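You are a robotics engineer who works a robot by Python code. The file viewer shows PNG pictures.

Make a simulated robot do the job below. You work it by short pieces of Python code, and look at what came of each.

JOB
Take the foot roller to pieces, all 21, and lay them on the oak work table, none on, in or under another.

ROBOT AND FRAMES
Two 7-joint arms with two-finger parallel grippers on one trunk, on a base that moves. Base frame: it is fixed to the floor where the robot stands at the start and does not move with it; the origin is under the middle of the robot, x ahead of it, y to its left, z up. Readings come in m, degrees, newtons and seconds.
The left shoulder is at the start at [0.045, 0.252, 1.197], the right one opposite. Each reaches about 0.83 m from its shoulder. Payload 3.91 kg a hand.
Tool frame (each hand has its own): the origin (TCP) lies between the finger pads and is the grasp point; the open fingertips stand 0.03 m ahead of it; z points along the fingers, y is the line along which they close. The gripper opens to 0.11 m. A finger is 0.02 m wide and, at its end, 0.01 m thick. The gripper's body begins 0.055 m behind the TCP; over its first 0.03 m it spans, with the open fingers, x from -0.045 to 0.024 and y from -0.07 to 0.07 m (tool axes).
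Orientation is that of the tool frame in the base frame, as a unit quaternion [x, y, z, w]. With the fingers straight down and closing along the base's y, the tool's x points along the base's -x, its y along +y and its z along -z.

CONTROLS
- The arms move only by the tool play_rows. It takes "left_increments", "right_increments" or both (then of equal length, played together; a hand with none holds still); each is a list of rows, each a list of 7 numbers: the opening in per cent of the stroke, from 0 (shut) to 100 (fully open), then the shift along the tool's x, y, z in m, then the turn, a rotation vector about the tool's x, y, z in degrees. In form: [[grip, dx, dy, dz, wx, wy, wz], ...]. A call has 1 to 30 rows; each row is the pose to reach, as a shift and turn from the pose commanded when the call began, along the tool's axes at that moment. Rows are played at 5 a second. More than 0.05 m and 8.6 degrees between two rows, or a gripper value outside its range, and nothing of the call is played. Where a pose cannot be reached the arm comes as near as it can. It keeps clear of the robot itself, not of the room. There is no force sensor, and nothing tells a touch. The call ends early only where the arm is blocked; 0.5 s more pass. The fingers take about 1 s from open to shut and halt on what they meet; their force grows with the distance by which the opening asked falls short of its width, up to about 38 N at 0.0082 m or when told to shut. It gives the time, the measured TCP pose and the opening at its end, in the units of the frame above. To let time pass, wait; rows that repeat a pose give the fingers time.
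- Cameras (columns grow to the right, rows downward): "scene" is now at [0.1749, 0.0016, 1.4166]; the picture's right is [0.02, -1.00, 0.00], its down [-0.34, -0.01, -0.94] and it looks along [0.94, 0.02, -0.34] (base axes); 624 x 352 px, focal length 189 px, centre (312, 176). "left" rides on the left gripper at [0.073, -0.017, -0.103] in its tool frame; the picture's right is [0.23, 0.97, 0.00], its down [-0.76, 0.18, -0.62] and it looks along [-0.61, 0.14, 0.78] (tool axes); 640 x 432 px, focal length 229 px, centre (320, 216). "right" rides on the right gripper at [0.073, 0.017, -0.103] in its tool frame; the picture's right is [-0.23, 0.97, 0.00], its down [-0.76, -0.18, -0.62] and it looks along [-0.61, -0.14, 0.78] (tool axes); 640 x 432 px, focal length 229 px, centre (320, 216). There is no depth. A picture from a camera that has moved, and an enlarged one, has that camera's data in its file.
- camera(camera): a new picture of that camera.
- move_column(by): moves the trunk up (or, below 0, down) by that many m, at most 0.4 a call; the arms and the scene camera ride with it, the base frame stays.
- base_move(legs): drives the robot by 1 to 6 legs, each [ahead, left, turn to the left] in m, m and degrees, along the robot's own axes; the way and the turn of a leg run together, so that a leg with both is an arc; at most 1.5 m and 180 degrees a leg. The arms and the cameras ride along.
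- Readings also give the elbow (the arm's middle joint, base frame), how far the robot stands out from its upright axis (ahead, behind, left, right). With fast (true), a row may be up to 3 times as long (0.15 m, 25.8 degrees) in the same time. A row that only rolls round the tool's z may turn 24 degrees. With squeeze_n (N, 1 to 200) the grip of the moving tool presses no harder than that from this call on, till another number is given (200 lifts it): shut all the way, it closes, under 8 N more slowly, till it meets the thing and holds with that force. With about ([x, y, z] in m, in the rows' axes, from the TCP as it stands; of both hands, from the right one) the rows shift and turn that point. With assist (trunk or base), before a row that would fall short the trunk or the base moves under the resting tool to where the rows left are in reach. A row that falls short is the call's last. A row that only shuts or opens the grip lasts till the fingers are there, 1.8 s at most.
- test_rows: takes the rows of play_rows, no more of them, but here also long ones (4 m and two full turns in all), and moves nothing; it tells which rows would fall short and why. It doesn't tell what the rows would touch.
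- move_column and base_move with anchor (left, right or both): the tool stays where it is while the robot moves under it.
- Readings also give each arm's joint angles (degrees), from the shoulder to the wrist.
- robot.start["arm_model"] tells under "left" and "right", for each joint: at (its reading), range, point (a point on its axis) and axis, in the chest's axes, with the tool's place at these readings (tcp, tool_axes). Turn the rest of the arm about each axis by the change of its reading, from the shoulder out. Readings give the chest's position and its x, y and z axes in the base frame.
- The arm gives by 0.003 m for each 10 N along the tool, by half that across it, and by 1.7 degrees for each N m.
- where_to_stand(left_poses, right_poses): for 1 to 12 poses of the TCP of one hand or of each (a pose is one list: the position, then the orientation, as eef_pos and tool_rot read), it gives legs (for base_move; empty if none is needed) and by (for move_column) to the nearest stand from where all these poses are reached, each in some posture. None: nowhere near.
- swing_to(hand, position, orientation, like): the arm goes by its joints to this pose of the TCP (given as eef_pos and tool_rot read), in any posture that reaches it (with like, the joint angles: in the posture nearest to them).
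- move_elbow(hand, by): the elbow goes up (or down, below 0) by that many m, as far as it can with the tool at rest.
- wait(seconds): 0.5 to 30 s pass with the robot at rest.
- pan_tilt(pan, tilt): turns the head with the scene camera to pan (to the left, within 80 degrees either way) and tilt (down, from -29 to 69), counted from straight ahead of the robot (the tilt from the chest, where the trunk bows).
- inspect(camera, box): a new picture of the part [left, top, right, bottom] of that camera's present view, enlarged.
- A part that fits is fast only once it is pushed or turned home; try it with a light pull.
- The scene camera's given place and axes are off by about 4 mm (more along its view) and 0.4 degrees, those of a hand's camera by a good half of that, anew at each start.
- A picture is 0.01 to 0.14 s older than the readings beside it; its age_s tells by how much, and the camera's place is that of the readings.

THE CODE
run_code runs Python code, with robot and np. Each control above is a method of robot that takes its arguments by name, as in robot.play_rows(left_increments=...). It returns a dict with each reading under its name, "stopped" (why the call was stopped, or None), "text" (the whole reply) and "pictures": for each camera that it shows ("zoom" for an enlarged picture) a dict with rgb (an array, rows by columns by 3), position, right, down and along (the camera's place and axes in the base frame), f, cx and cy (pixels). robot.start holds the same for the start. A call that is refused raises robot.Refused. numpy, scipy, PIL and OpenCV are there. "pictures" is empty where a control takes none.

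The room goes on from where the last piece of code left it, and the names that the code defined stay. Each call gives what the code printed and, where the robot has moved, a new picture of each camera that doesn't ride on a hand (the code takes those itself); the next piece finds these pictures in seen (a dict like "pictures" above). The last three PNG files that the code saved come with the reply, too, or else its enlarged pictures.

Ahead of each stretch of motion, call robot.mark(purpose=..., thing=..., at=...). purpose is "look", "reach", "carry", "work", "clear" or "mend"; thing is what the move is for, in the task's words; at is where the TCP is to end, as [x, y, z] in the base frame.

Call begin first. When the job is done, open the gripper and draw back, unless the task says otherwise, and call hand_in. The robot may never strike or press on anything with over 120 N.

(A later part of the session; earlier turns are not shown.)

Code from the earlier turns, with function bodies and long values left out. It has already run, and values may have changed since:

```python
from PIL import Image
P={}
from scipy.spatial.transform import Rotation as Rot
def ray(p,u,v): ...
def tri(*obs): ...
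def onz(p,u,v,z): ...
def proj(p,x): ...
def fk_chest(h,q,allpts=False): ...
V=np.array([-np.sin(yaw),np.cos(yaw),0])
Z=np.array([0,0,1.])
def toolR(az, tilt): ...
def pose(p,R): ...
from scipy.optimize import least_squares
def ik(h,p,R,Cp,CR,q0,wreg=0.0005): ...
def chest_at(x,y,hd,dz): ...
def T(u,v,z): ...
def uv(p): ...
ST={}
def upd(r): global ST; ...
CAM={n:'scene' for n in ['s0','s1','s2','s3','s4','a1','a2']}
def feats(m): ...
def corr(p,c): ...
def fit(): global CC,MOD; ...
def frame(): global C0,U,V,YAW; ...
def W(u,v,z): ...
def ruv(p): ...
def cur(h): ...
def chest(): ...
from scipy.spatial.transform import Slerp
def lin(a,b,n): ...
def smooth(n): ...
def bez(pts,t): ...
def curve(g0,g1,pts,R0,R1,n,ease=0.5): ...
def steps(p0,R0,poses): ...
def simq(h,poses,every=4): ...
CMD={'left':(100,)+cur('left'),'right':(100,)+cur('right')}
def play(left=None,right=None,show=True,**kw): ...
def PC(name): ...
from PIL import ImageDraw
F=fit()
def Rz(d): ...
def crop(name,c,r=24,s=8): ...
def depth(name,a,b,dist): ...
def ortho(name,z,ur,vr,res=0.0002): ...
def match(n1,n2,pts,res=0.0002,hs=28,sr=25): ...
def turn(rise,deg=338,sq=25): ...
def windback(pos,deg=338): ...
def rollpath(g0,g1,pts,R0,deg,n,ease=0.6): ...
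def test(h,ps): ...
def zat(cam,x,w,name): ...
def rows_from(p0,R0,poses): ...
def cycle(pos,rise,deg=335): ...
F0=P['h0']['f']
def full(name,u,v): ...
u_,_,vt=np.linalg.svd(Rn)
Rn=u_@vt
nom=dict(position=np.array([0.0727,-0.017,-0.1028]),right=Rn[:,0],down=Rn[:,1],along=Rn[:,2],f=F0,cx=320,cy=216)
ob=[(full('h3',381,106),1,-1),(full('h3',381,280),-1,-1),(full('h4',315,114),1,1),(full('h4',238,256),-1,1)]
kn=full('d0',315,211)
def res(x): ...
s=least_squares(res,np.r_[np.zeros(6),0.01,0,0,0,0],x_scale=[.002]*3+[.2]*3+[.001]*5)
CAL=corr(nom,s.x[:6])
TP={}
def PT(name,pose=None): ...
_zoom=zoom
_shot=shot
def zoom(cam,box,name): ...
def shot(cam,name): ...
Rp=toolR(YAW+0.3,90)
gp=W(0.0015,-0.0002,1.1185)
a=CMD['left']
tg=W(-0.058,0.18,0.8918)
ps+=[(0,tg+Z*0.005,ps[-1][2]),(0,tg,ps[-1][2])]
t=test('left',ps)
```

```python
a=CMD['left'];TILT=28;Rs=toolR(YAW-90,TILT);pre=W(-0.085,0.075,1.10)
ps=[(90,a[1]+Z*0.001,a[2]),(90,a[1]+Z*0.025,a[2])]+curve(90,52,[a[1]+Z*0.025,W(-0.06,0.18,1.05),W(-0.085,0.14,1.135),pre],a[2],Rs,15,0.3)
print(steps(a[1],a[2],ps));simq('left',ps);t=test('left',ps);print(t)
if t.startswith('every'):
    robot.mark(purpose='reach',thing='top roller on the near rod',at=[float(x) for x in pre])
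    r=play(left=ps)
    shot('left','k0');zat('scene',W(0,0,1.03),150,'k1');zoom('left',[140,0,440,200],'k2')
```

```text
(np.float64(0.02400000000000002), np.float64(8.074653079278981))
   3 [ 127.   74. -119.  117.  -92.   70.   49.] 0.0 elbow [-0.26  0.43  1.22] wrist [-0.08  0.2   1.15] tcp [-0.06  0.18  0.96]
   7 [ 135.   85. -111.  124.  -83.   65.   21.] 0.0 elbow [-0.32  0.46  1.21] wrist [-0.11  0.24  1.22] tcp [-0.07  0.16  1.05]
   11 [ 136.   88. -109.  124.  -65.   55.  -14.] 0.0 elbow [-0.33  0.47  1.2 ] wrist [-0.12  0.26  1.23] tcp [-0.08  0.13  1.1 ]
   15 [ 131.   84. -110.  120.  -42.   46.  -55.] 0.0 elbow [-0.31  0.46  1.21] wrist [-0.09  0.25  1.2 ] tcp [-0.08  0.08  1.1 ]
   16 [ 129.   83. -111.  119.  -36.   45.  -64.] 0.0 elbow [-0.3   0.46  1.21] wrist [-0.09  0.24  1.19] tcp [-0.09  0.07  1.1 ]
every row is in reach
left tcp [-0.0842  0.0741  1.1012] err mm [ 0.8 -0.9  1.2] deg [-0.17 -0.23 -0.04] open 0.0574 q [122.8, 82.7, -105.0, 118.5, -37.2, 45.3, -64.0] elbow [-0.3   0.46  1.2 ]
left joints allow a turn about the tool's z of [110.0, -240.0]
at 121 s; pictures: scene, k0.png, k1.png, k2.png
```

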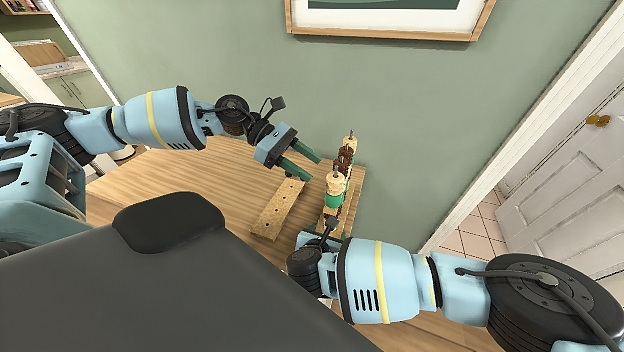

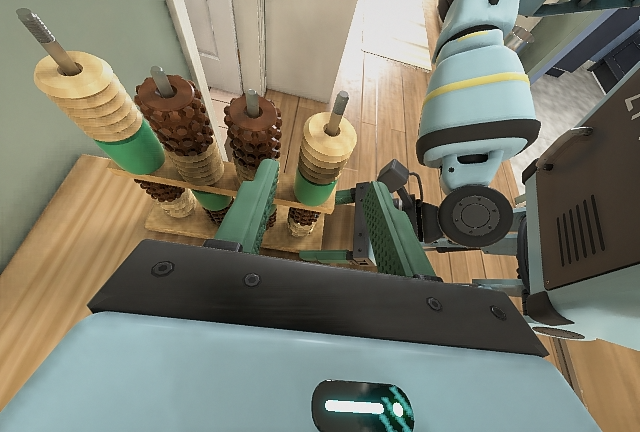

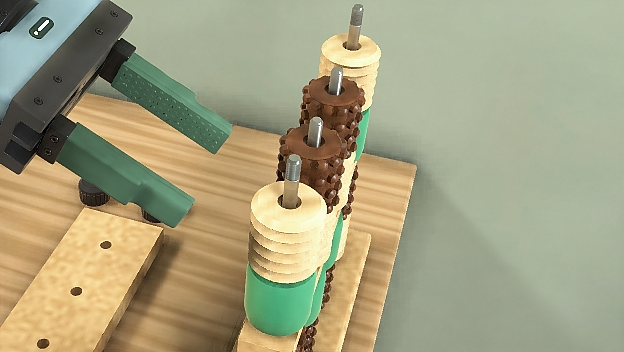

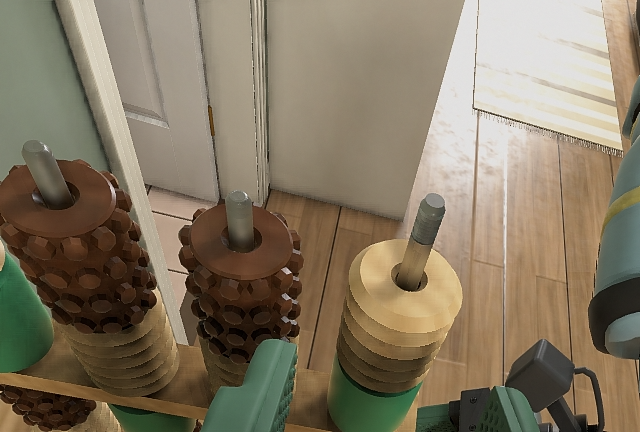

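```python
def onv(p,u,v,vv=0):
    o,d=ray(p,u,v);return o+d*((vv-(o-C0)@V)/(d@V))
c=PT('k2')
for nm,px in dict(top1=(409,277),top2=(243,239),top3=(55,195),tip1=(433,199),tip2=(238,196),tip3=(35,146)).items():print(nm,ruv(onv(c,*px)))
c0=PT('k0')
for nm,px in dict(top4=(70,69),tip4=(24,13)).items():print(nm,ruv(onv(c0,*px)))
c1=PC('k1')
print('tri top1',ruv(tri((c,409,277),(c1,290,201))[0]),'top2',ruv(tri((c,243,239),(c1,314,141))[0]),'top3',ruv(tri((c,55,195),(c1,335,89))[0]),'top4',ruv(tri((c0,70,69),(c1,351,46))[0]))
print('tips',ruv(tri((c,433,199),(c1,293,159))[0]),ruv(tri((c,238,196),(c1,316,121))[0]),ruv(tri((c0,24,13),(c1,358,7))[0]))
zt_=1.08
for a_,b_,zz in [((350,275),(462,297),1.077),((179,240),(302,262),1.075),((191,235),(293,243),1.083),((391,274),(428,281),1.083),((329,400),(416,412),1.02)]:
    A=onz(c,*a_,zz);B=onz(c,*b_,zz);print(ruv(A),ruv(B),np.linalg.norm(A-B))
zoom('left',[90,110,350,270],'k3')
zoom('left',[215,80,365,200],'k4')
```

```text
top1 [-0.0868 -0.      1.0846]
top2 [-0.0298 -0.      1.084 ]
top3 [ 0.0289 -0.      1.0838]
tip1 [-0.0861 -0.      1.1158]
tip2 [-0.0293  0.      1.1004]
tip3 [ 0.028  -0.      1.1002]
top4 [ 0.0864 -0.      1.0837]
tip4 [ 0.0865 -0.      1.114 ]
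tri top1 [-0.0861 -0.0006  1.0853] top2 [-0.0291 -0.0005  1.0848] top3 [ 0.0296 -0.0005  1.0845] top4 [0.0862 0.0003 1.0846]
tips [-0.0861 -0.0004  1.1157] [-0.029  -0.0005  1.1003] [ 0.0869 -0.0002  1.1145]
[-0.0667 -0.0021  1.077 ] [-0.1088 -0.004   1.077 ] 0.04215666909117357
[-0.0071 -0.0019  1.075 ] [-0.0491 -0.0048  1.075 ] 0.04210986699887306
[-0.0134  0.0025  1.083 ] [-0.0456 -0.0045  1.083 ] 0.0329638527497879
[-0.0806 -0.001   1.083 ] [-0.094  -0.0018  1.083 ] 0.013457133191491385
[-0.0676  0.0172  1.02  ] [-0.1078  0.0146  1.02  ] 0.04028557487551132
at 121 s; pictures: k3.png, k4.png
```

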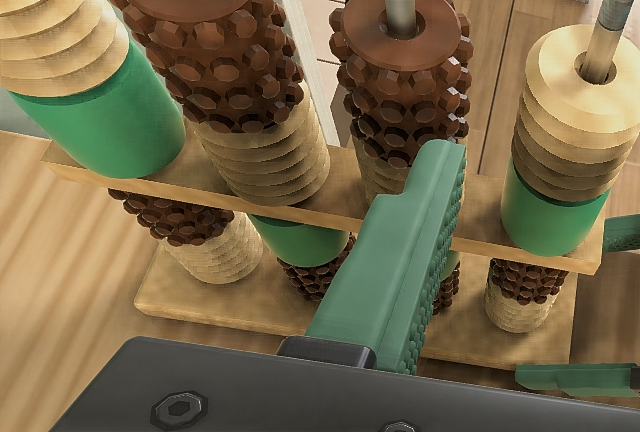

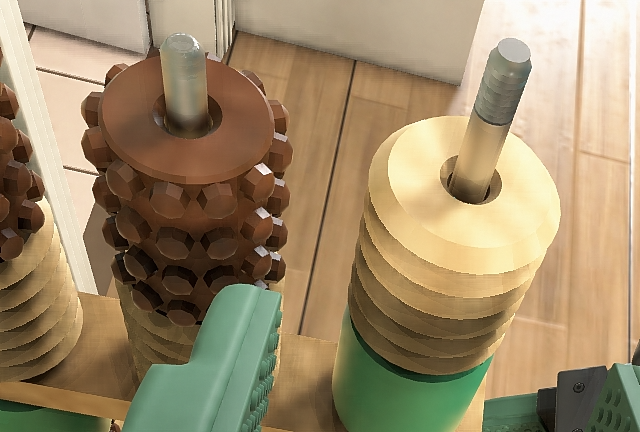

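```python
ZT=0.8608
RODU=[-0.0865,-0.0293,0.0290,0.0868];RODV=[-0.0003]*4;RTOP=[1.116,1.1005,1.1005,1.116]
LZ={1:0.902,2:0.950,3:1.012,4:1.0605}
OPEN=43.5
def grasp_pose(k,l,du=0,dv=0):
    R=toolR(YAW-90,TILT);ax=W(RODU[k]+du,RODV[k]+dv,LZ[l])
    return ax+0.0185*V+0.013*Z,R
def grip(k,l,du=0,dv=0):
    g,R=grasp_pose(k,l,du,dv);a=CMD['left']
    robot.mark(purpose='reach',thing='roller %d from the bottom on rod %d'%(l,k+1),at=[float(x) for x in g])
    mid=g-R[:,2]*0.028
    ps=[]
    if np.linalg.norm(a[1]-mid)>0.02:ps+=[(OPEN,(a[1]+mid)/2,R)]
    ps+=[(OPEN,mid,R),(OPEN,g-R[:,2]*0.012,R),(OPEN,g,R),(0,g,R)]
    return play(left=ps,squeeze_n=18)
def liftrows(k):
    a=CMD['left'];zt=RTOP[k]+0.037+0.010;d=zt-a[1][2];n=max(3,int(np.ceil(d/0.03)))
    zs=[0.008]+list(0.008+(d-0.008)*np.arange(1,n+1)/n)
    return [(0,a[1]+Z*z,a[2]) for z in zs]
r=grip(0,4)
zoom('left',[200,100,440,262],'m0');zat('scene',W(0,0,1.04),120,'m1')
```

```text
left tcp [-0.0855  0.0179  1.0737] err mm [ 1.  -0.3  0.2] deg [ 0.01  0.23 -0.04] open 0.0409 q [120.0, 74.0, -108.5, 119.7, -39.7, 34.3, -61.7] elbow [-0.26  0.43  1.21]
left joints allow a turn about the tool's z of [120.0, -260.0]
at 123 s; pictures: scene, m0.png, m1.png
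```

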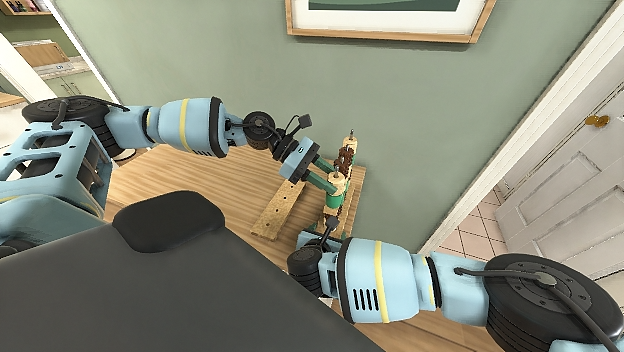

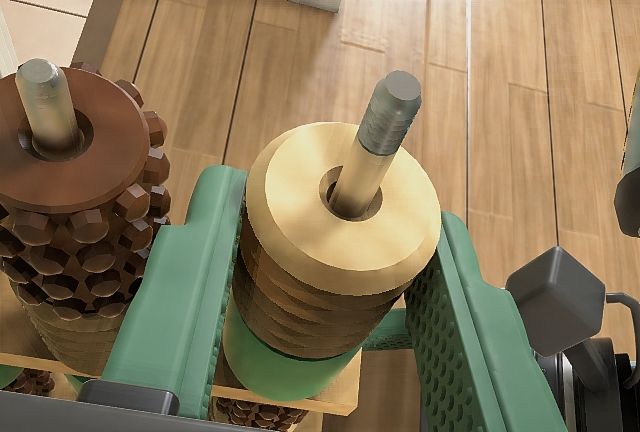

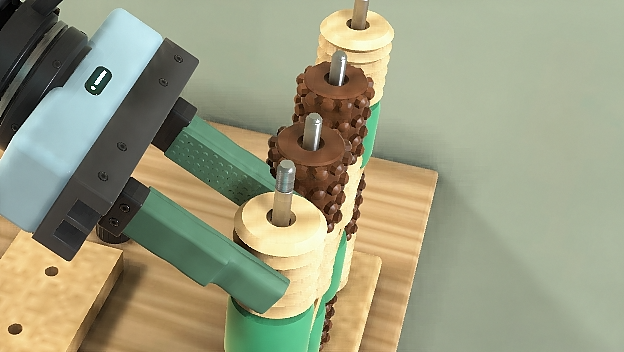

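```python
SH=np.array([-0.457,0.161])
SPOTS=[(u,v) for u in (0.14,0.06,-0.02,-0.10) for v in (0.355,0.435,0.515,0.595)]
def place_pose(i):
    u,v=SPOTS[i]
    for h in range(-50,40,5):
        d=np.array([np.cos(np.radians(h)),np.sin(np.radians(h))])
        if np.linalg.norm(np.array([u,v])-0.186*d-SH)<0.555:break
    R=toolR(YAW+h,TILT)
    return W(u-0.0185*d[0],v-0.0185*d[1],ZT+0.037),R,h
print([place_pose(i)[2] for i in range(16)])
def autocurve(g0,g1,pts,R0,R1,ease=0.5,dmax=0.045,amax=8.3,tr=(0,1)):
    s=Slerp([0,1],Rot.from_matrix([R0,R1]))
    for n in range(4,40):
        out=[]
        for t in np.arange(1,n+1)/n:
            te=(1-ease)*t+ease*(3*t*t-2*t**3);tt=float(np.clip((t-tr[0])/(tr[1]-tr[0]),0,1))
            out.append((g0+(g1-g0)*min(1,t*1.5),bez(pts,te),s(tt).as_matrix()))
        d,a=steps(pts[0],R0,out)
        if d<dmax and a<amax:return out
def carry_rows(k,i):
    ps=liftrows(k);top=ps[-1];tg,R,h=place_pose(i);p=ruv(top[1]);t=ruv(tg)
    ps+=autocurve(0,0,[top[1],W(p[0],p[1]+0.04,p[2]+0.04),W((p[0]+t[0])/2,t[1]-0.08,p[2]),tg+Z*0.16,tg+Z*0.02],top[2],R,0.5,tr=(0.05,0.95))
    return ps+[(0,tg+Z*0.006,R),(0,tg,R)]
def carry(k,i,name='roller'):
    ps=carry_rows(k,i);t=test('left',ps[-30:]);print(len(ps),t)
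    if not t.startswith('every'):return False
    robot.mark(purpose='carry',thing=name,at=[float(x) for x in ps[-1][1]])
    if len(ps)>30:
        n=len(liftrows(k));play(left=ps[:n],show=False);ps=ps[n:]
    play(left=ps);return True
ps=carry_rows(0,0);print(np.array([ruv(p[1]) for p in ps]).round(3).T)
if carry(0,0):
    zat('scene',CMD['left'][1],90,'m2');zoom('left',[200,100,440,262],'m3');zat('scene',W(0,0,1.04),150,'m1')
```

```text
[-40, -25, -5, 30, -50, -40, -20, 0, -50, -50, -35, -15, -50, -50, -50, -25]
[[-0.087 -0.087 -0.087 -0.087 -0.086 -0.083 -0.078 -0.069 -0.057 -0.042 -0.023 -0.002  0.02   0.042  0.062  0.081  0.097  0.109  0.117  0.123  0.125  0.126
   0.126  0.126]
 [ 0.018  0.018  0.018  0.018  0.024  0.035  0.052  0.074  0.101  0.133  0.168  0.203  0.238  0.27   0.298  0.321  0.339  0.351  0.36   0.364  0.366  0.367
   0.367  0.367]
 [ 1.082  1.109  1.136  1.163  1.168  1.172  1.175  1.177  1.175  1.17   1.161  1.148  1.131  1.111  1.088  1.062  1.036  1.008  0.982  0.957  0.936  0.918
   0.904  0.898]]
24 every row is in reach
left tcp [0.1257 0.3676 0.8985] err mm [-0.1  0.7  0.7] deg [-0.07  0.04 -0.03] open 0.0409 q [94.7, 72.0, -113.0, 58.0, 14.5, 37.7, -110.2] elbow [-0.26  0.43  1.15]
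left joints allow a turn about the tool's z of [70.0, -290.0]
at 128 s; pictures: scene, m2.png, m3.png, m1.png
```

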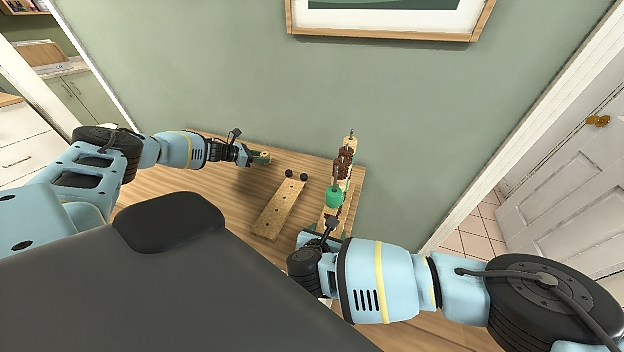

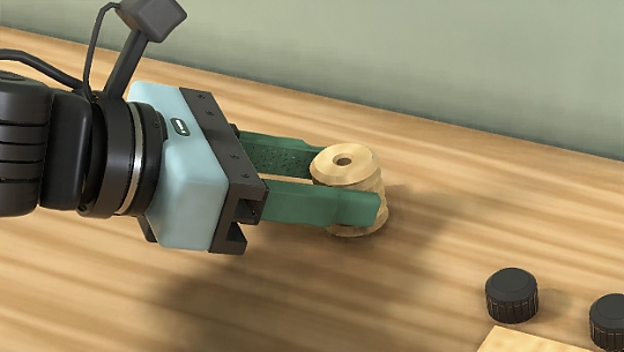

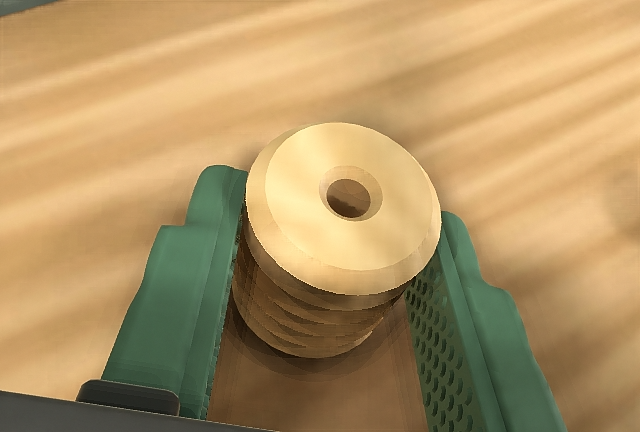

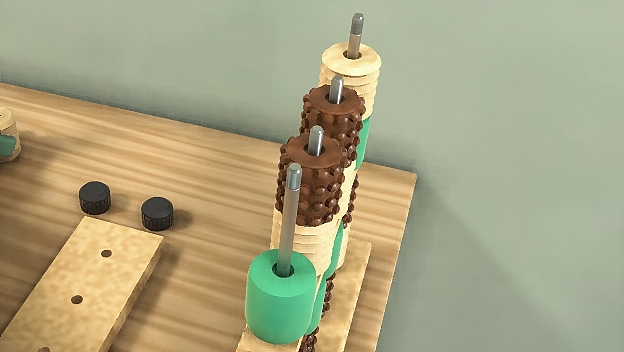

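```python
def back_rows(pre,R,g1=None):
    a=CMD['left'];z0=a[2][:,2];s=a[1]-z0*0.012+Z*0.012
    ps=[(53,a[1],a[2]),(53,s,a[2])]
    return ps+autocurve(53,g1 or OPEN,[s,s+Z*0.13-z0*0.03,pre-R[:,2]*0.14+Z*0.07,pre-R[:,2]*0.03,pre],a[2],R,0.4,tr=(0.05,0.92))
def overlay(name,items,out):
    im=Image.fromarray(P[name]['rgb']).copy();d=ImageDraw.Draw(im);c=PT(name) if CAM[name]=='left' else PC(name)
    for k,l in items:
        for rad,z in ((0.021,LZ[l]+0.021),(0.0065,LZ[l]+0.024)):
            pts=[tuple(proj(c,W(RODU[k]+rad*np.cos(t),RODV[k]+rad*np.sin(t),z))) for t in np.linspace(0,2*np.pi,28)]
            for p in pts:d.ellipse([p[0]-1,p[1]-1,p[0]+1,p[1]+1],fill=(255,0,255))
    for k in range(4):
        p=proj(c,W(RODU[k],RODV[k],RTOP[k]));d.ellipse([p[0]-2,p[1]-2,p[0]+2,p[1]+2],fill=(255,0,0))
    im.save(out)
def go_next(k,l):
    g,R=grasp_pose(k,l);pre=g-R[:,2]*0.045;ps=back_rows(pre,R);t=test('left',ps);print(len(ps),t)
    if not t.startswith('every'):return False
    robot.mark(purpose='clear',thing='roller set down',at=[float(x) for x in ps[1][1]])
    robot.mark(purpose='reach',thing='roller %d from the bottom on rod %d'%(l,k+1),at=[float(x) for x in pre])
    play(left=ps)
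    zoom('left',[190,60,430,222],'n0');overlay('n0',[(j,l) for j in range(k,min(4,k+2))],'n0.png');return True
g,R=grasp_pose(1,4);print(np.array([ruv(p[1]) for p in back_rows(g-R[:,2]*0.045,R)]).round(3).T)
go_next(1,4)
```

```text
[[ 0.126  0.118  0.113  0.106  0.094  0.08   0.063  0.045  0.028  0.012 -0.002 -0.013 -0.02  -0.025 -0.028 -0.029 -0.029 -0.029]
 [ 0.367  0.374  0.374  0.369  0.358  0.339  0.314  0.283  0.249  0.214  0.18   0.149  0.122  0.1    0.084  0.071  0.063  0.058]
 [ 0.898  0.915  0.94   0.969  1.001  1.034  1.066  1.093  1.115  1.129  1.136  1.136  1.13   1.122  1.112  1.104  1.098  1.095]]
18 every row is in reach
left tcp [-0.0301  0.0582  1.0952] err mm [-0.8  0.3  0.6] deg [-0.07 -0.03 -0.17] open 0.0485 q [124.9, 72.9, -109.9, 106.6, -30.6, 45.6, -70.4] elbow [-0.26  0.43  1.22]
left joints allow a turn about the tool's z of [110.0, -260.0]
at 132 s; pictures: scene, n0.png
```

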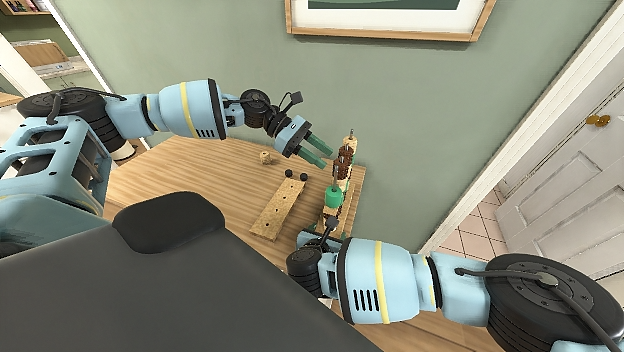

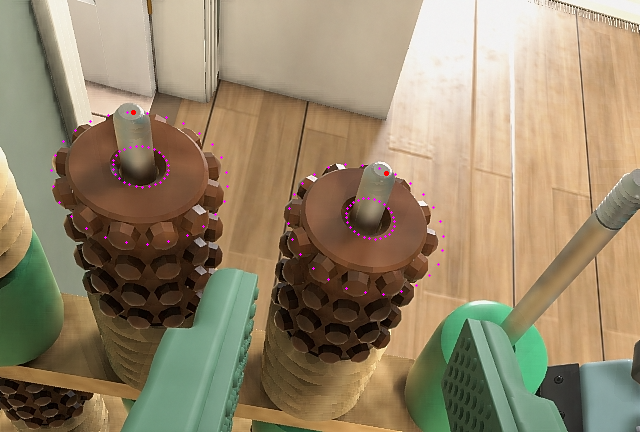

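```python
def do(k,l,i,nxt,du=0,dv=0):
    r=grip(k,l,du,dv);o=ST['left_opening']
    zoom('left',[200,100,440,262],'m0')
    if not 0.037<o<0.0445 or ST['stopped']:print('grip odd',o);return False
    if not carry(k,i):return False
    zoom('left',[200,100,440,262],'m3')
    Image.fromarray(np.hstack([P['m0']['rgb'],P['m3']['rgb']])).save('m03.png')
    o2=ST['left_opening']
    if abs(o2-o)>0.003 or ST['stopped']:print('hold odd',o2);return False
    if nxt:return go_next(*nxt)
    return True
do(1,4,1,(2,4),du=0.0005)
```

```text
left tcp [-0.0291  0.0178  1.0737] err mm [-0.3 -0.4  0.2] deg [-0.02  0.01 -0.1 ] open 0.0409 q [121.2, 67.6, -109.6, 107.1, -31.4, 38.8, -69.8] elbow [-0.23  0.41  1.22]
left joints allow a turn about the tool's z of [110.0, -270.0]
26 every row is in reach
left tcp [0.1228 0.4417 0.898 ] err mm [-0.5 -1.1  0.2] deg [-0.1   0.11  0.15] open 0.0409 q [93.0, 75.7, -113.3, 57.0, 24.3, 30.1, -112.2] elbow [-0.28  0.44  1.15]
left joints allow a turn about the tool's z of [70.0, -290.0]
20 every row is in reach
left tcp [0.0291 0.0572 1.0941] err mm [ 0.1 -0.8 -0.5] deg [ 0.22 -0.05  0.01] open 0.0483 q [120.6, 65.1, -106.1, 91.9, -26.8, 51.4, -75.0] elbow [-0.22  0.4   1.22]
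left joints allow a turn about the tool's z of [110.0, -270.0]
at 145 s; pictures: scene, m3.png, m03.png, n0.png
```

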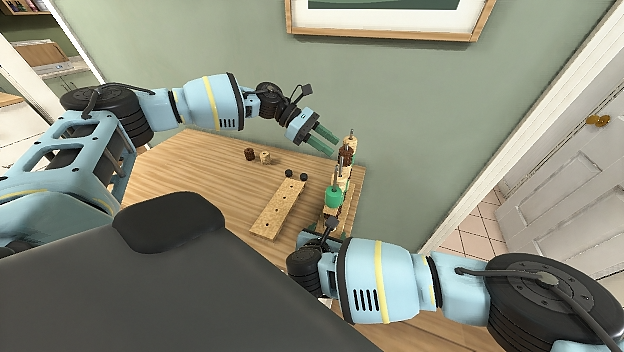

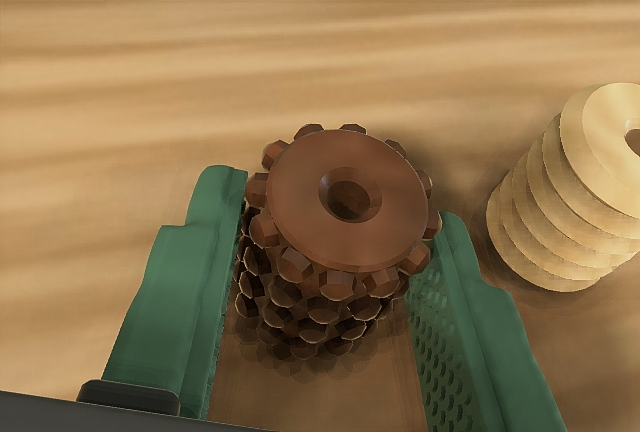

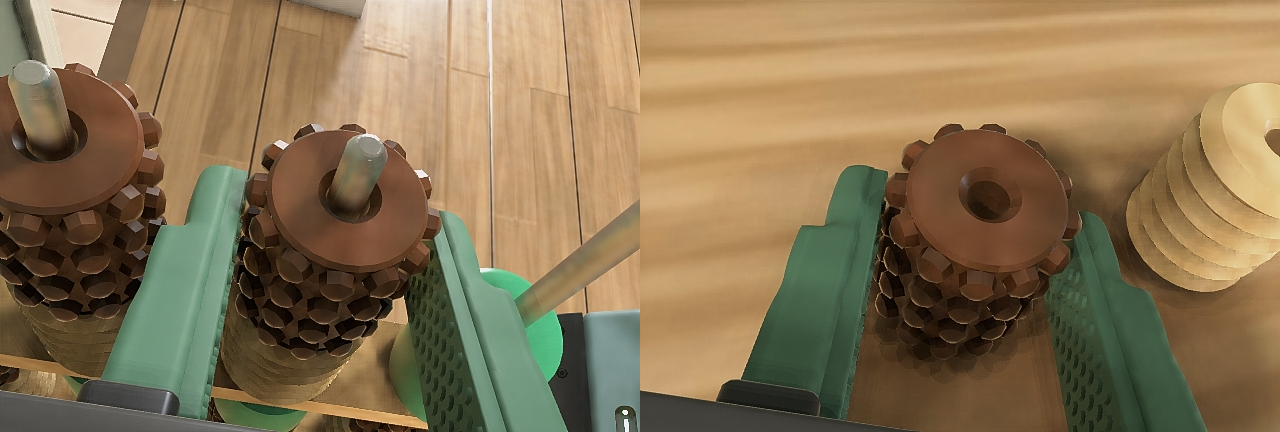

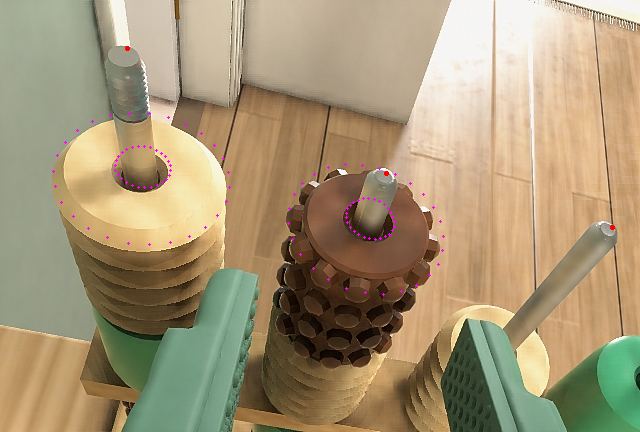

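```python
_zoom0=_zoom
def _zoom(cam,box,name):
    p=robot.inspect(camera=cam,box=[int(b) for b in box])['pictures']['zoom'];P[name]=p;CAM[name]=cam
    if name not in ('m0','m3'):Image.fromarray(p['rgb']).save(name+'.png')
    return p
do(2,4,2,(3,4),du=0.0005,dv=0.0005)
```

```text
left tcp [0.0298 0.0181 1.0743] err mm [ 0.3 -0.6  0.8] deg [ 0.18  0.16 -0.11] open 0.0406 q [117.4, 60.4, -106.6, 91.9, -26.4, 45.7, -75.5] elbow [-0.2   0.38  1.22]
left joints allow a turn about the tool's z of [110.0, -270.0]
29 every row is in reach
left tcp [0.1214 0.5166 0.8978] err mm [-0.2  0.   0. ] deg [0.01 0.01 0.21] open 0.0406 q [82.3, 78.1, -100.5, 56.6, 34.7, 15.4, -115.6] elbow [-0.3   0.45  1.15]
left joints allow a turn about the tool's z of [120.0, -300.0]
22 every row is in reach
left tcp [0.0853 0.0573 1.0945] err mm [-1.5 -0.7 -0.1] deg [ 0.16  0.02 -0.03] open 0.0483 q [112.6, 57.1, -95.1, 74.8, -28.9, 60.5, -76.1] elbow [-0.19  0.36  1.2 ]
left joints allow a turn about the tool's z of [100.0, -270.0]
at 158 s; pictures: scene, m03.png, n0.png
```

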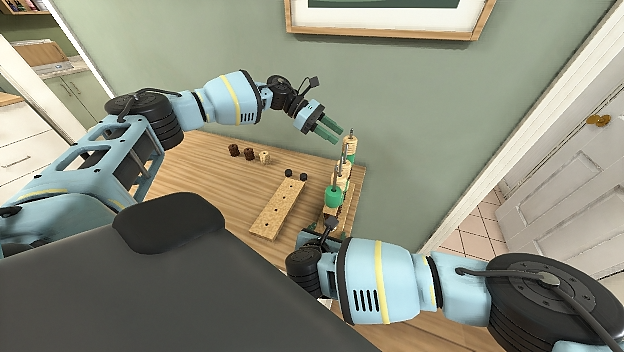

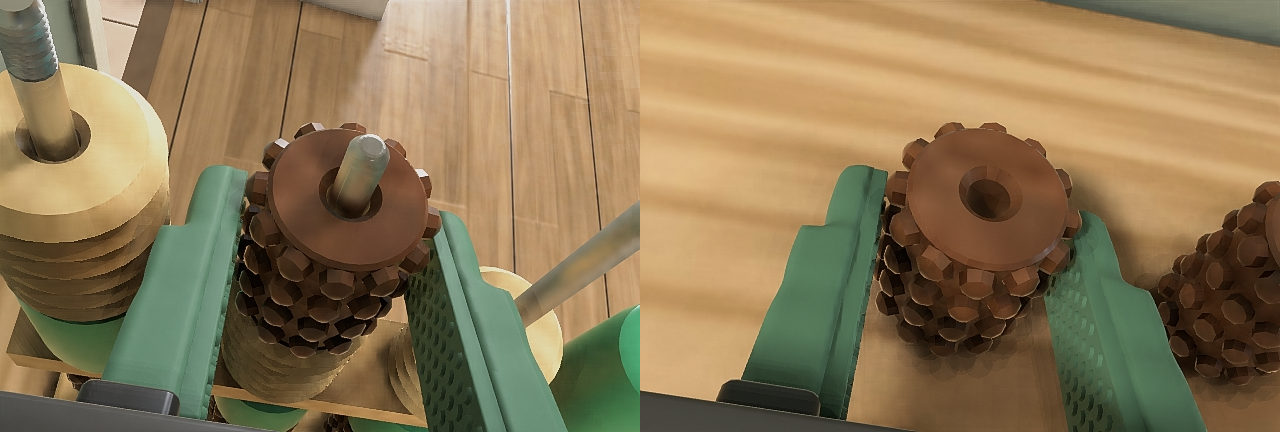

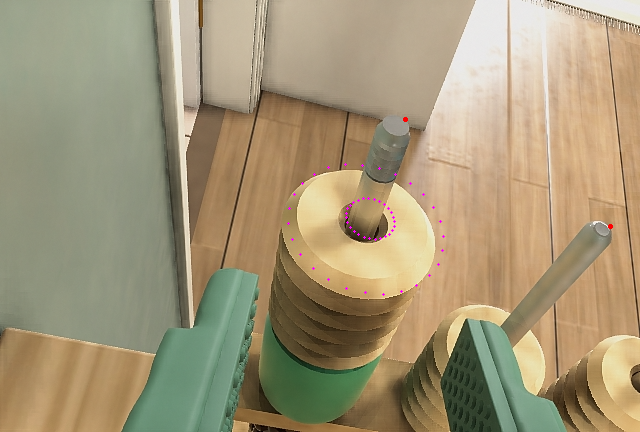

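```python
SPOTS=[(0.14,0.355),(0.14,0.435),(0.14,0.515)]+[(u,v) for u in (0.06,-0.02,-0.10) for v in (0.355,0.435,0.515,0.595)]+[(-0.178,0.42)]
print([place_pose(i)[2] for i in range(16)])
RODU=[-0.0862,-0.0287,0.0295,0.0878];RODV=[-0.0003,-0.0002,0.0002,0.0004]
do(3,4,3,(0,3))
```

```text
[-40, -25, -5, -50, -40, -20, 0, -50, -50, -35, -15, -50, -50, -50, -25, -50]
left tcp [0.0872 0.0181 1.0734] err mm [-0.6 -0.8 -0.1] deg [-0.01  0.09  0.04] open 0.041 q [109.9, 53.2, -94.8, 75.3, -29.8, 55.5, -75.7] elbow [-0.18  0.35  1.19]
left joints allow a turn about the tool's z of [110.0, -270.0]
22 every row is in reach
left tcp [0.047  0.3683 0.8977] err mm [-1.1 -0.8 -0.1] deg [ 0.32  0.24 -0.26] open 0.041 q [92.3, 82.2, -110.9, 69.7, 7.8, 43.9, -114.3] elbow [-0.31  0.46  1.17]
left joints allow a turn about the tool's z of [60.0, -290.0]
17 every row is in reach
left tcp [-0.0869  0.0568  1.0468] err mm [-0.7 -1.1  0.7] deg [-0.01 -0.23  0.15] open 0.0483 q [100.7, 79.8, -91.7, 118.2, -41.0, 39.5, -67.5] elbow [-0.29  0.45  1.19]
left joints allow a turn about the tool's z of [110.0, -260.0]
at 169 s; pictures: scene, m03.png, n0.png
```

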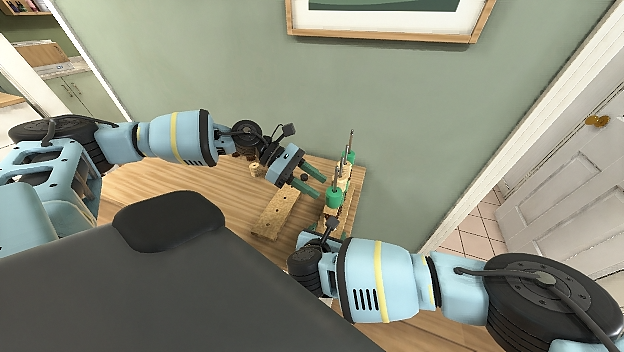

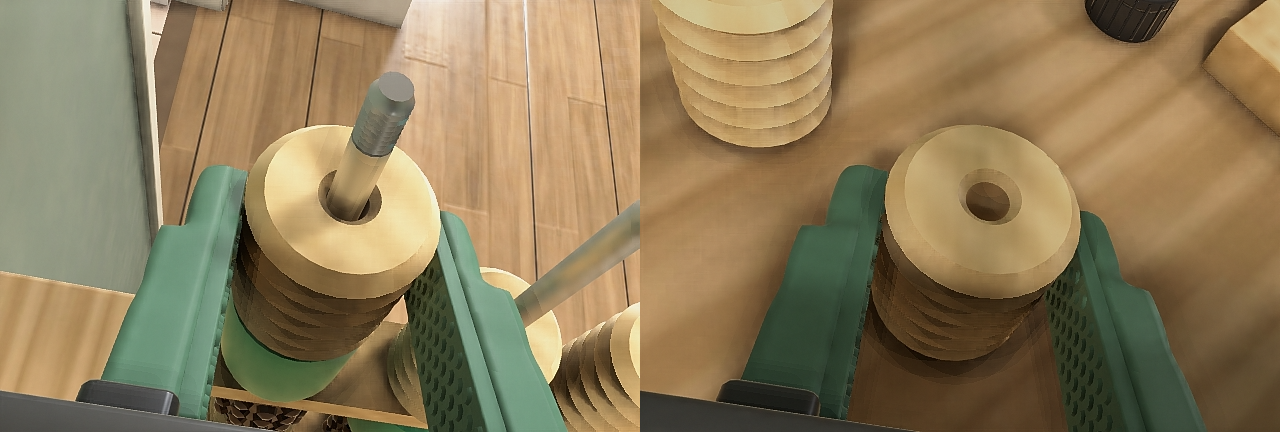

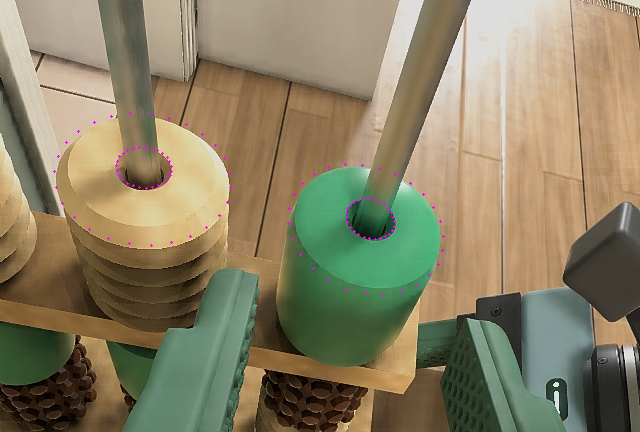

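```python
do(0,3,4,(1,3))
```

```text
left tcp [-0.0858  0.0192  1.0246] err mm [ 0.4  1.  -0.4] deg [ 0.03 -0.07 -0.06] open 0.0411 q [98.8, 73.8, -93.0, 118.3, -45.6, 33.2, -63.7] elbow [-0.26  0.43  1.17]
left joints allow a turn about the tool's z of [110.0, -270.0]
28 every row is in reach
left tcp [0.0459 0.4474 0.8994] err mm [0.1 0.5 1.6] deg [ 0.07 -0.03 -0.06] open 0.0411 q [92.0, 83.2, -115.4, 60.8, 17.4, 46.5, -116.8] elbow [-0.32  0.46  1.17]
left joints allow a turn about the tool's z of [50.0, -290.0]
19 every row is in reach
left tcp [-0.0285  0.0571  1.0468] err mm [ 0.2 -0.9  0.7] deg [ 0.08 -0.03  0.02] open 0.0487 q [97.5, 72.4, -86.8, 104.7, -38.4, 45.8, -70.8] elbow [-0.25  0.43  1.18]
left joints allow a turn about the tool's z of [110.0, -270.0]
at 181 s; pictures: scene, m03.png, n0.png
```

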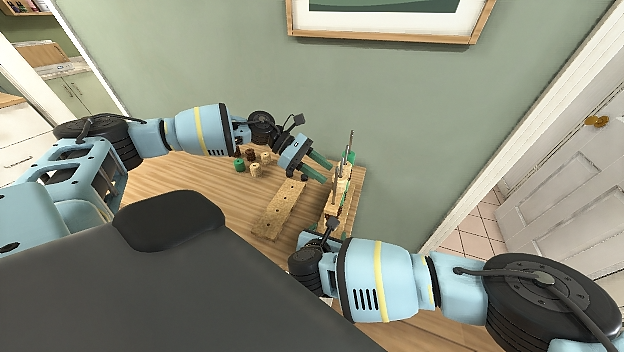

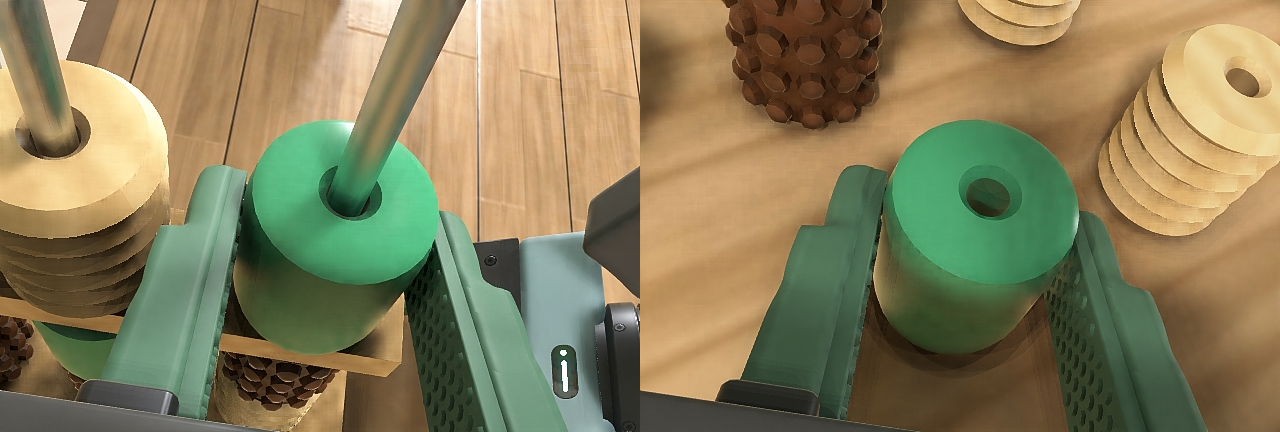

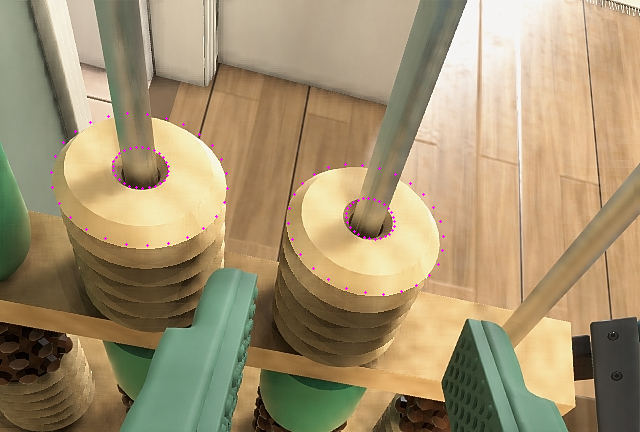

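```python
do(1,3,5,(2,3))
```

```text
left tcp [-0.0279  0.0179  1.026 ] err mm [ 0.8 -0.4  1. ] deg [ 0.08 -0.03  0.02] open 0.0409 q [99.0, 67.4, -91.6, 105.1, -39.8, 39.2, -69.7] elbow [-0.24  0.41  1.17]
left joints allow a turn about the tool's z of [110.0, -280.0]
31 every row is in reach
left joints allow a turn about the tool's z of [130.0, -250.0]
left tcp [0.043  0.5224 0.8985] err mm [0.4 1.1 0.7] deg [ 0.25  0.01 -0.08] open 0.0409 q [97.3, 87.6, -122.2, 62.5, 30.9, 34.0, -119.2] elbow [-0.34  0.47  1.17]
left joints allow a turn about the tool's z of [50.0, -290.0]
22 every row is in reach
left tcp [0.0294 0.0581 1.0469] err mm [-0.1 -0.4  0.8] deg [ 0.27 -0.02  0.09] open 0.0479 q [93.6, 64.6, -78.7, 90.3, -39.8, 53.8, -71.7] elbow [-0.22  0.4   1.16]
left joints allow a turn about the tool's z of [110.0, -270.0]
at 195 s; pictures: scene, m03.png, n0.png
```

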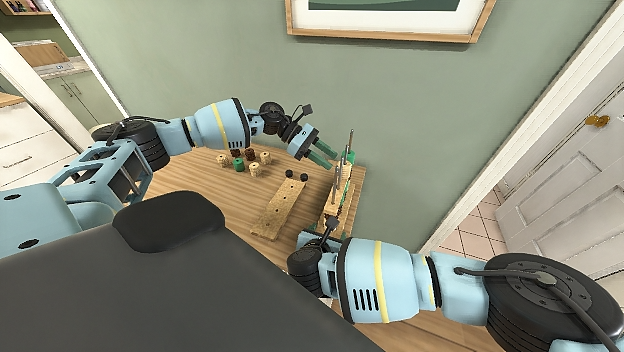

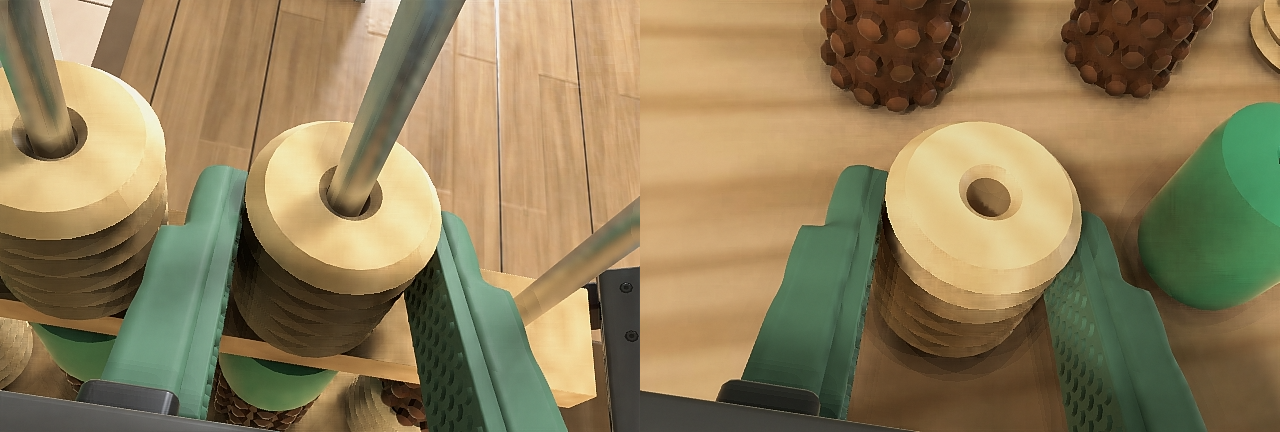

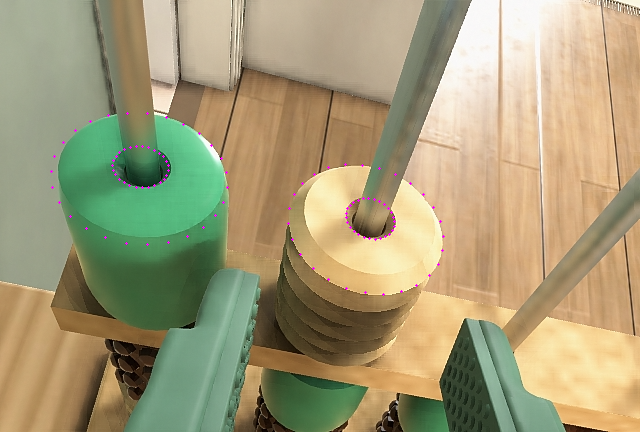

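```python
def autocurve(g0,g1,pts,R0,R1,ease=0.5,dmax=0.046,amax=8.2,tr=(0,1),d0=0.022,d1=0.012):
    s=Slerp([0,1],Rot.from_matrix([R0,R1]));ang=np.degrees(Rot.from_matrix(R0.T@R1).magnitude())
    t=np.linspace(0,1,301);X=np.array([bez(pts,x) for x in t]);L=np.r_[0,np.cumsum(np.linalg.norm(np.diff(X,axis=0),axis=1))]
    tt=np.clip((t-tr[0])/(tr[1]-tr[0]),0,1)
    vmax=np.minimum(dmax,np.minimum(np.sqrt(d0**2+2*0.009*L),np.sqrt(d1**2+2*0.009*(L[-1]-L))))
    c=np.r_[0,np.cumsum(np.maximum(np.diff(L)/vmax[1:],np.diff(tt)*ang/amax))]
    n=int(np.ceil(c[-1]));out=[]
    for j in range(1,n+1):
        x=np.interp(c[-1]*j/n,c,t);out.append((g0+(g1-g0)*min(1,1.5*j/n),bez(pts,x),s(float(np.clip((x-tr[0])/(tr[1]-tr[0]),0,1))).as_matrix()))
    return out
def liftrows(k):
    a=CMD['left'];zt=RTOP[k]+0.037+0.010;d=zt-a[1][2];n=max(3,int(np.ceil((d-0.01)/0.036)))
    zs=[0.01]+list(0.01+(d-0.01)*np.arange(1,n+1)/n)
    return [(0,a[1]+Z*z,a[2]) for z in zs]
do(2,3,6,(3,3))
```

```text
left tcp [0.0297 0.019  1.0258] err mm [0.2 0.3 0.8] deg [0.11 0.19 0.07] open 0.041 q [92.0, 59.9, -79.5, 90.4, -42.5, 48.8, -69.9] elbow [-0.21  0.38  1.15]
left joints allow a turn about the tool's z of [110.0, -280.0]
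25 every row is in reach
left tcp [0.0409 0.5951 0.8994] err mm [-0.6  0.1  1.6] deg [ 0.02 -0.19  0.11] open 0.041 q [103.4, 88.2, -130.5, 60.9, 53.2, 22.0, -128.7] elbow [-0.34  0.48  1.17]
left joints allow a turn about the tool's z of [40.0, -300.0]
18 every row is in reach
left tcp [0.0868 0.0581 1.0466] err mm [-1.  -0.5  0.5] deg [0.09 0.05 0.16] open 0.0479 q [77.4, 49.7, -46.5, 72.4, -59.1, 71.4, -67.3] elbow [-0.2   0.34  1.1 ]
left joints allow a turn about the tool's z of [110.0, -250.0]
at 207 s; pictures: scene, m03.png, n0.png
```

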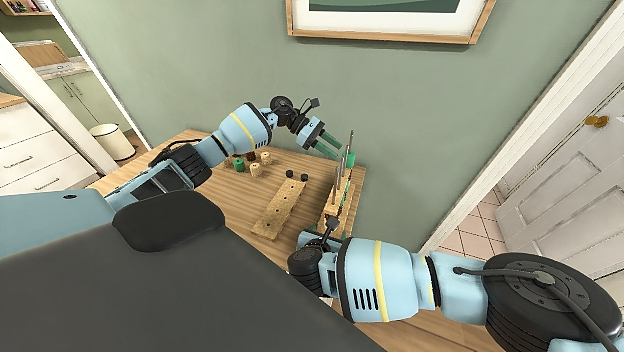

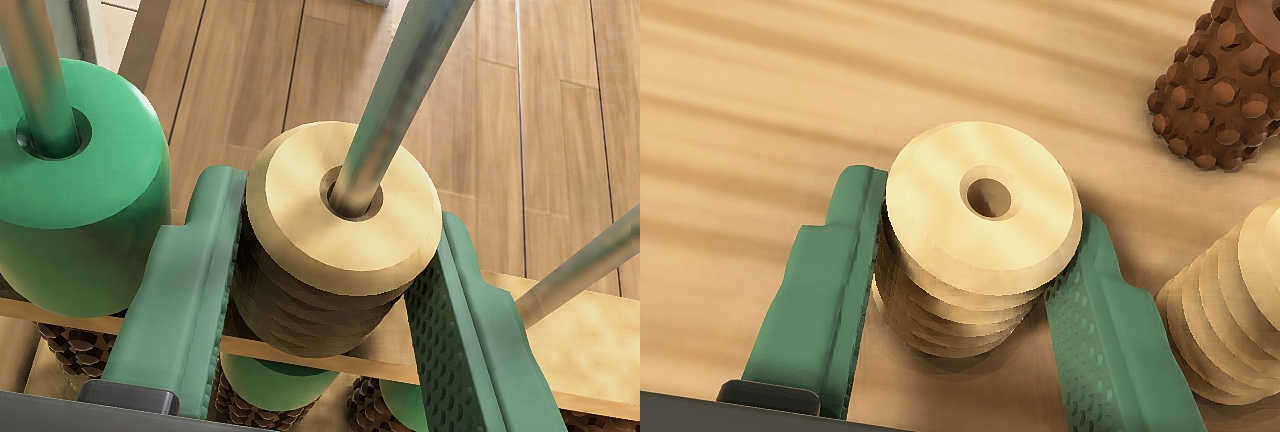

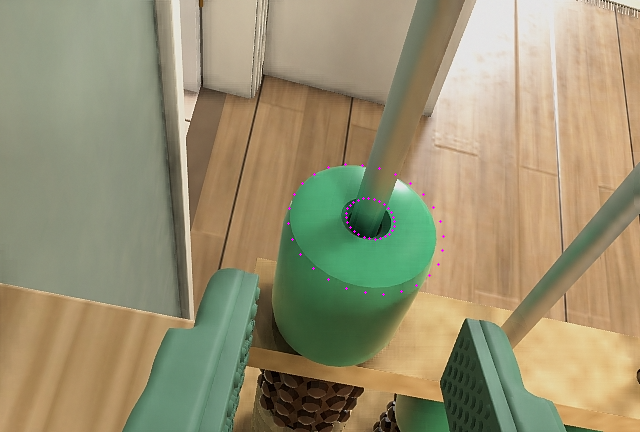

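```python
do(3,3,7,None,du=0.0004)
zat('scene',W(0,0,1.0),130,'p0')
print({k:tuple(int(a) for a in proj(PC('p0'),F[k]).round()) for k in ['dNL','dNR','dFL','dFR','dNLb','dNRb']})
shot('right','p1')
```

```text
left tcp [0.0877 0.0182 1.0252] err mm [-0.5 -0.7  0.2] deg [0.11 0.19 0.07] open 0.041 q [76.7, 45.5, -48.2, 72.1, -61.8, 67.6, -66.3] elbow [-0.19  0.32  1.08]
left joints allow a turn about the tool's z of [110.0, -280.0]
21 every row is in reach
left tcp [-0.0311  0.3687  0.8981] err mm [ 0.8 -0.5  0.3] deg [ 0.09 -0.08  0.09] open 0.041 q [59.9, 94.2, -84.1, 86.6, 15.1, 39.6, -125.5] elbow [-0.37  0.48  1.2 ]
left joints allow a turn about the tool's z of [50.0, -300.0]
{'dNL': (230, 326), 'dNR': (292, 344), 'dFL': (328, 84), 'dFR': (376, 94), 'dNLb': (229, 341), 'dNRb': (290, 359)}
at 213 s; pictures: scene, m03.png, p0.png, p1.png
```

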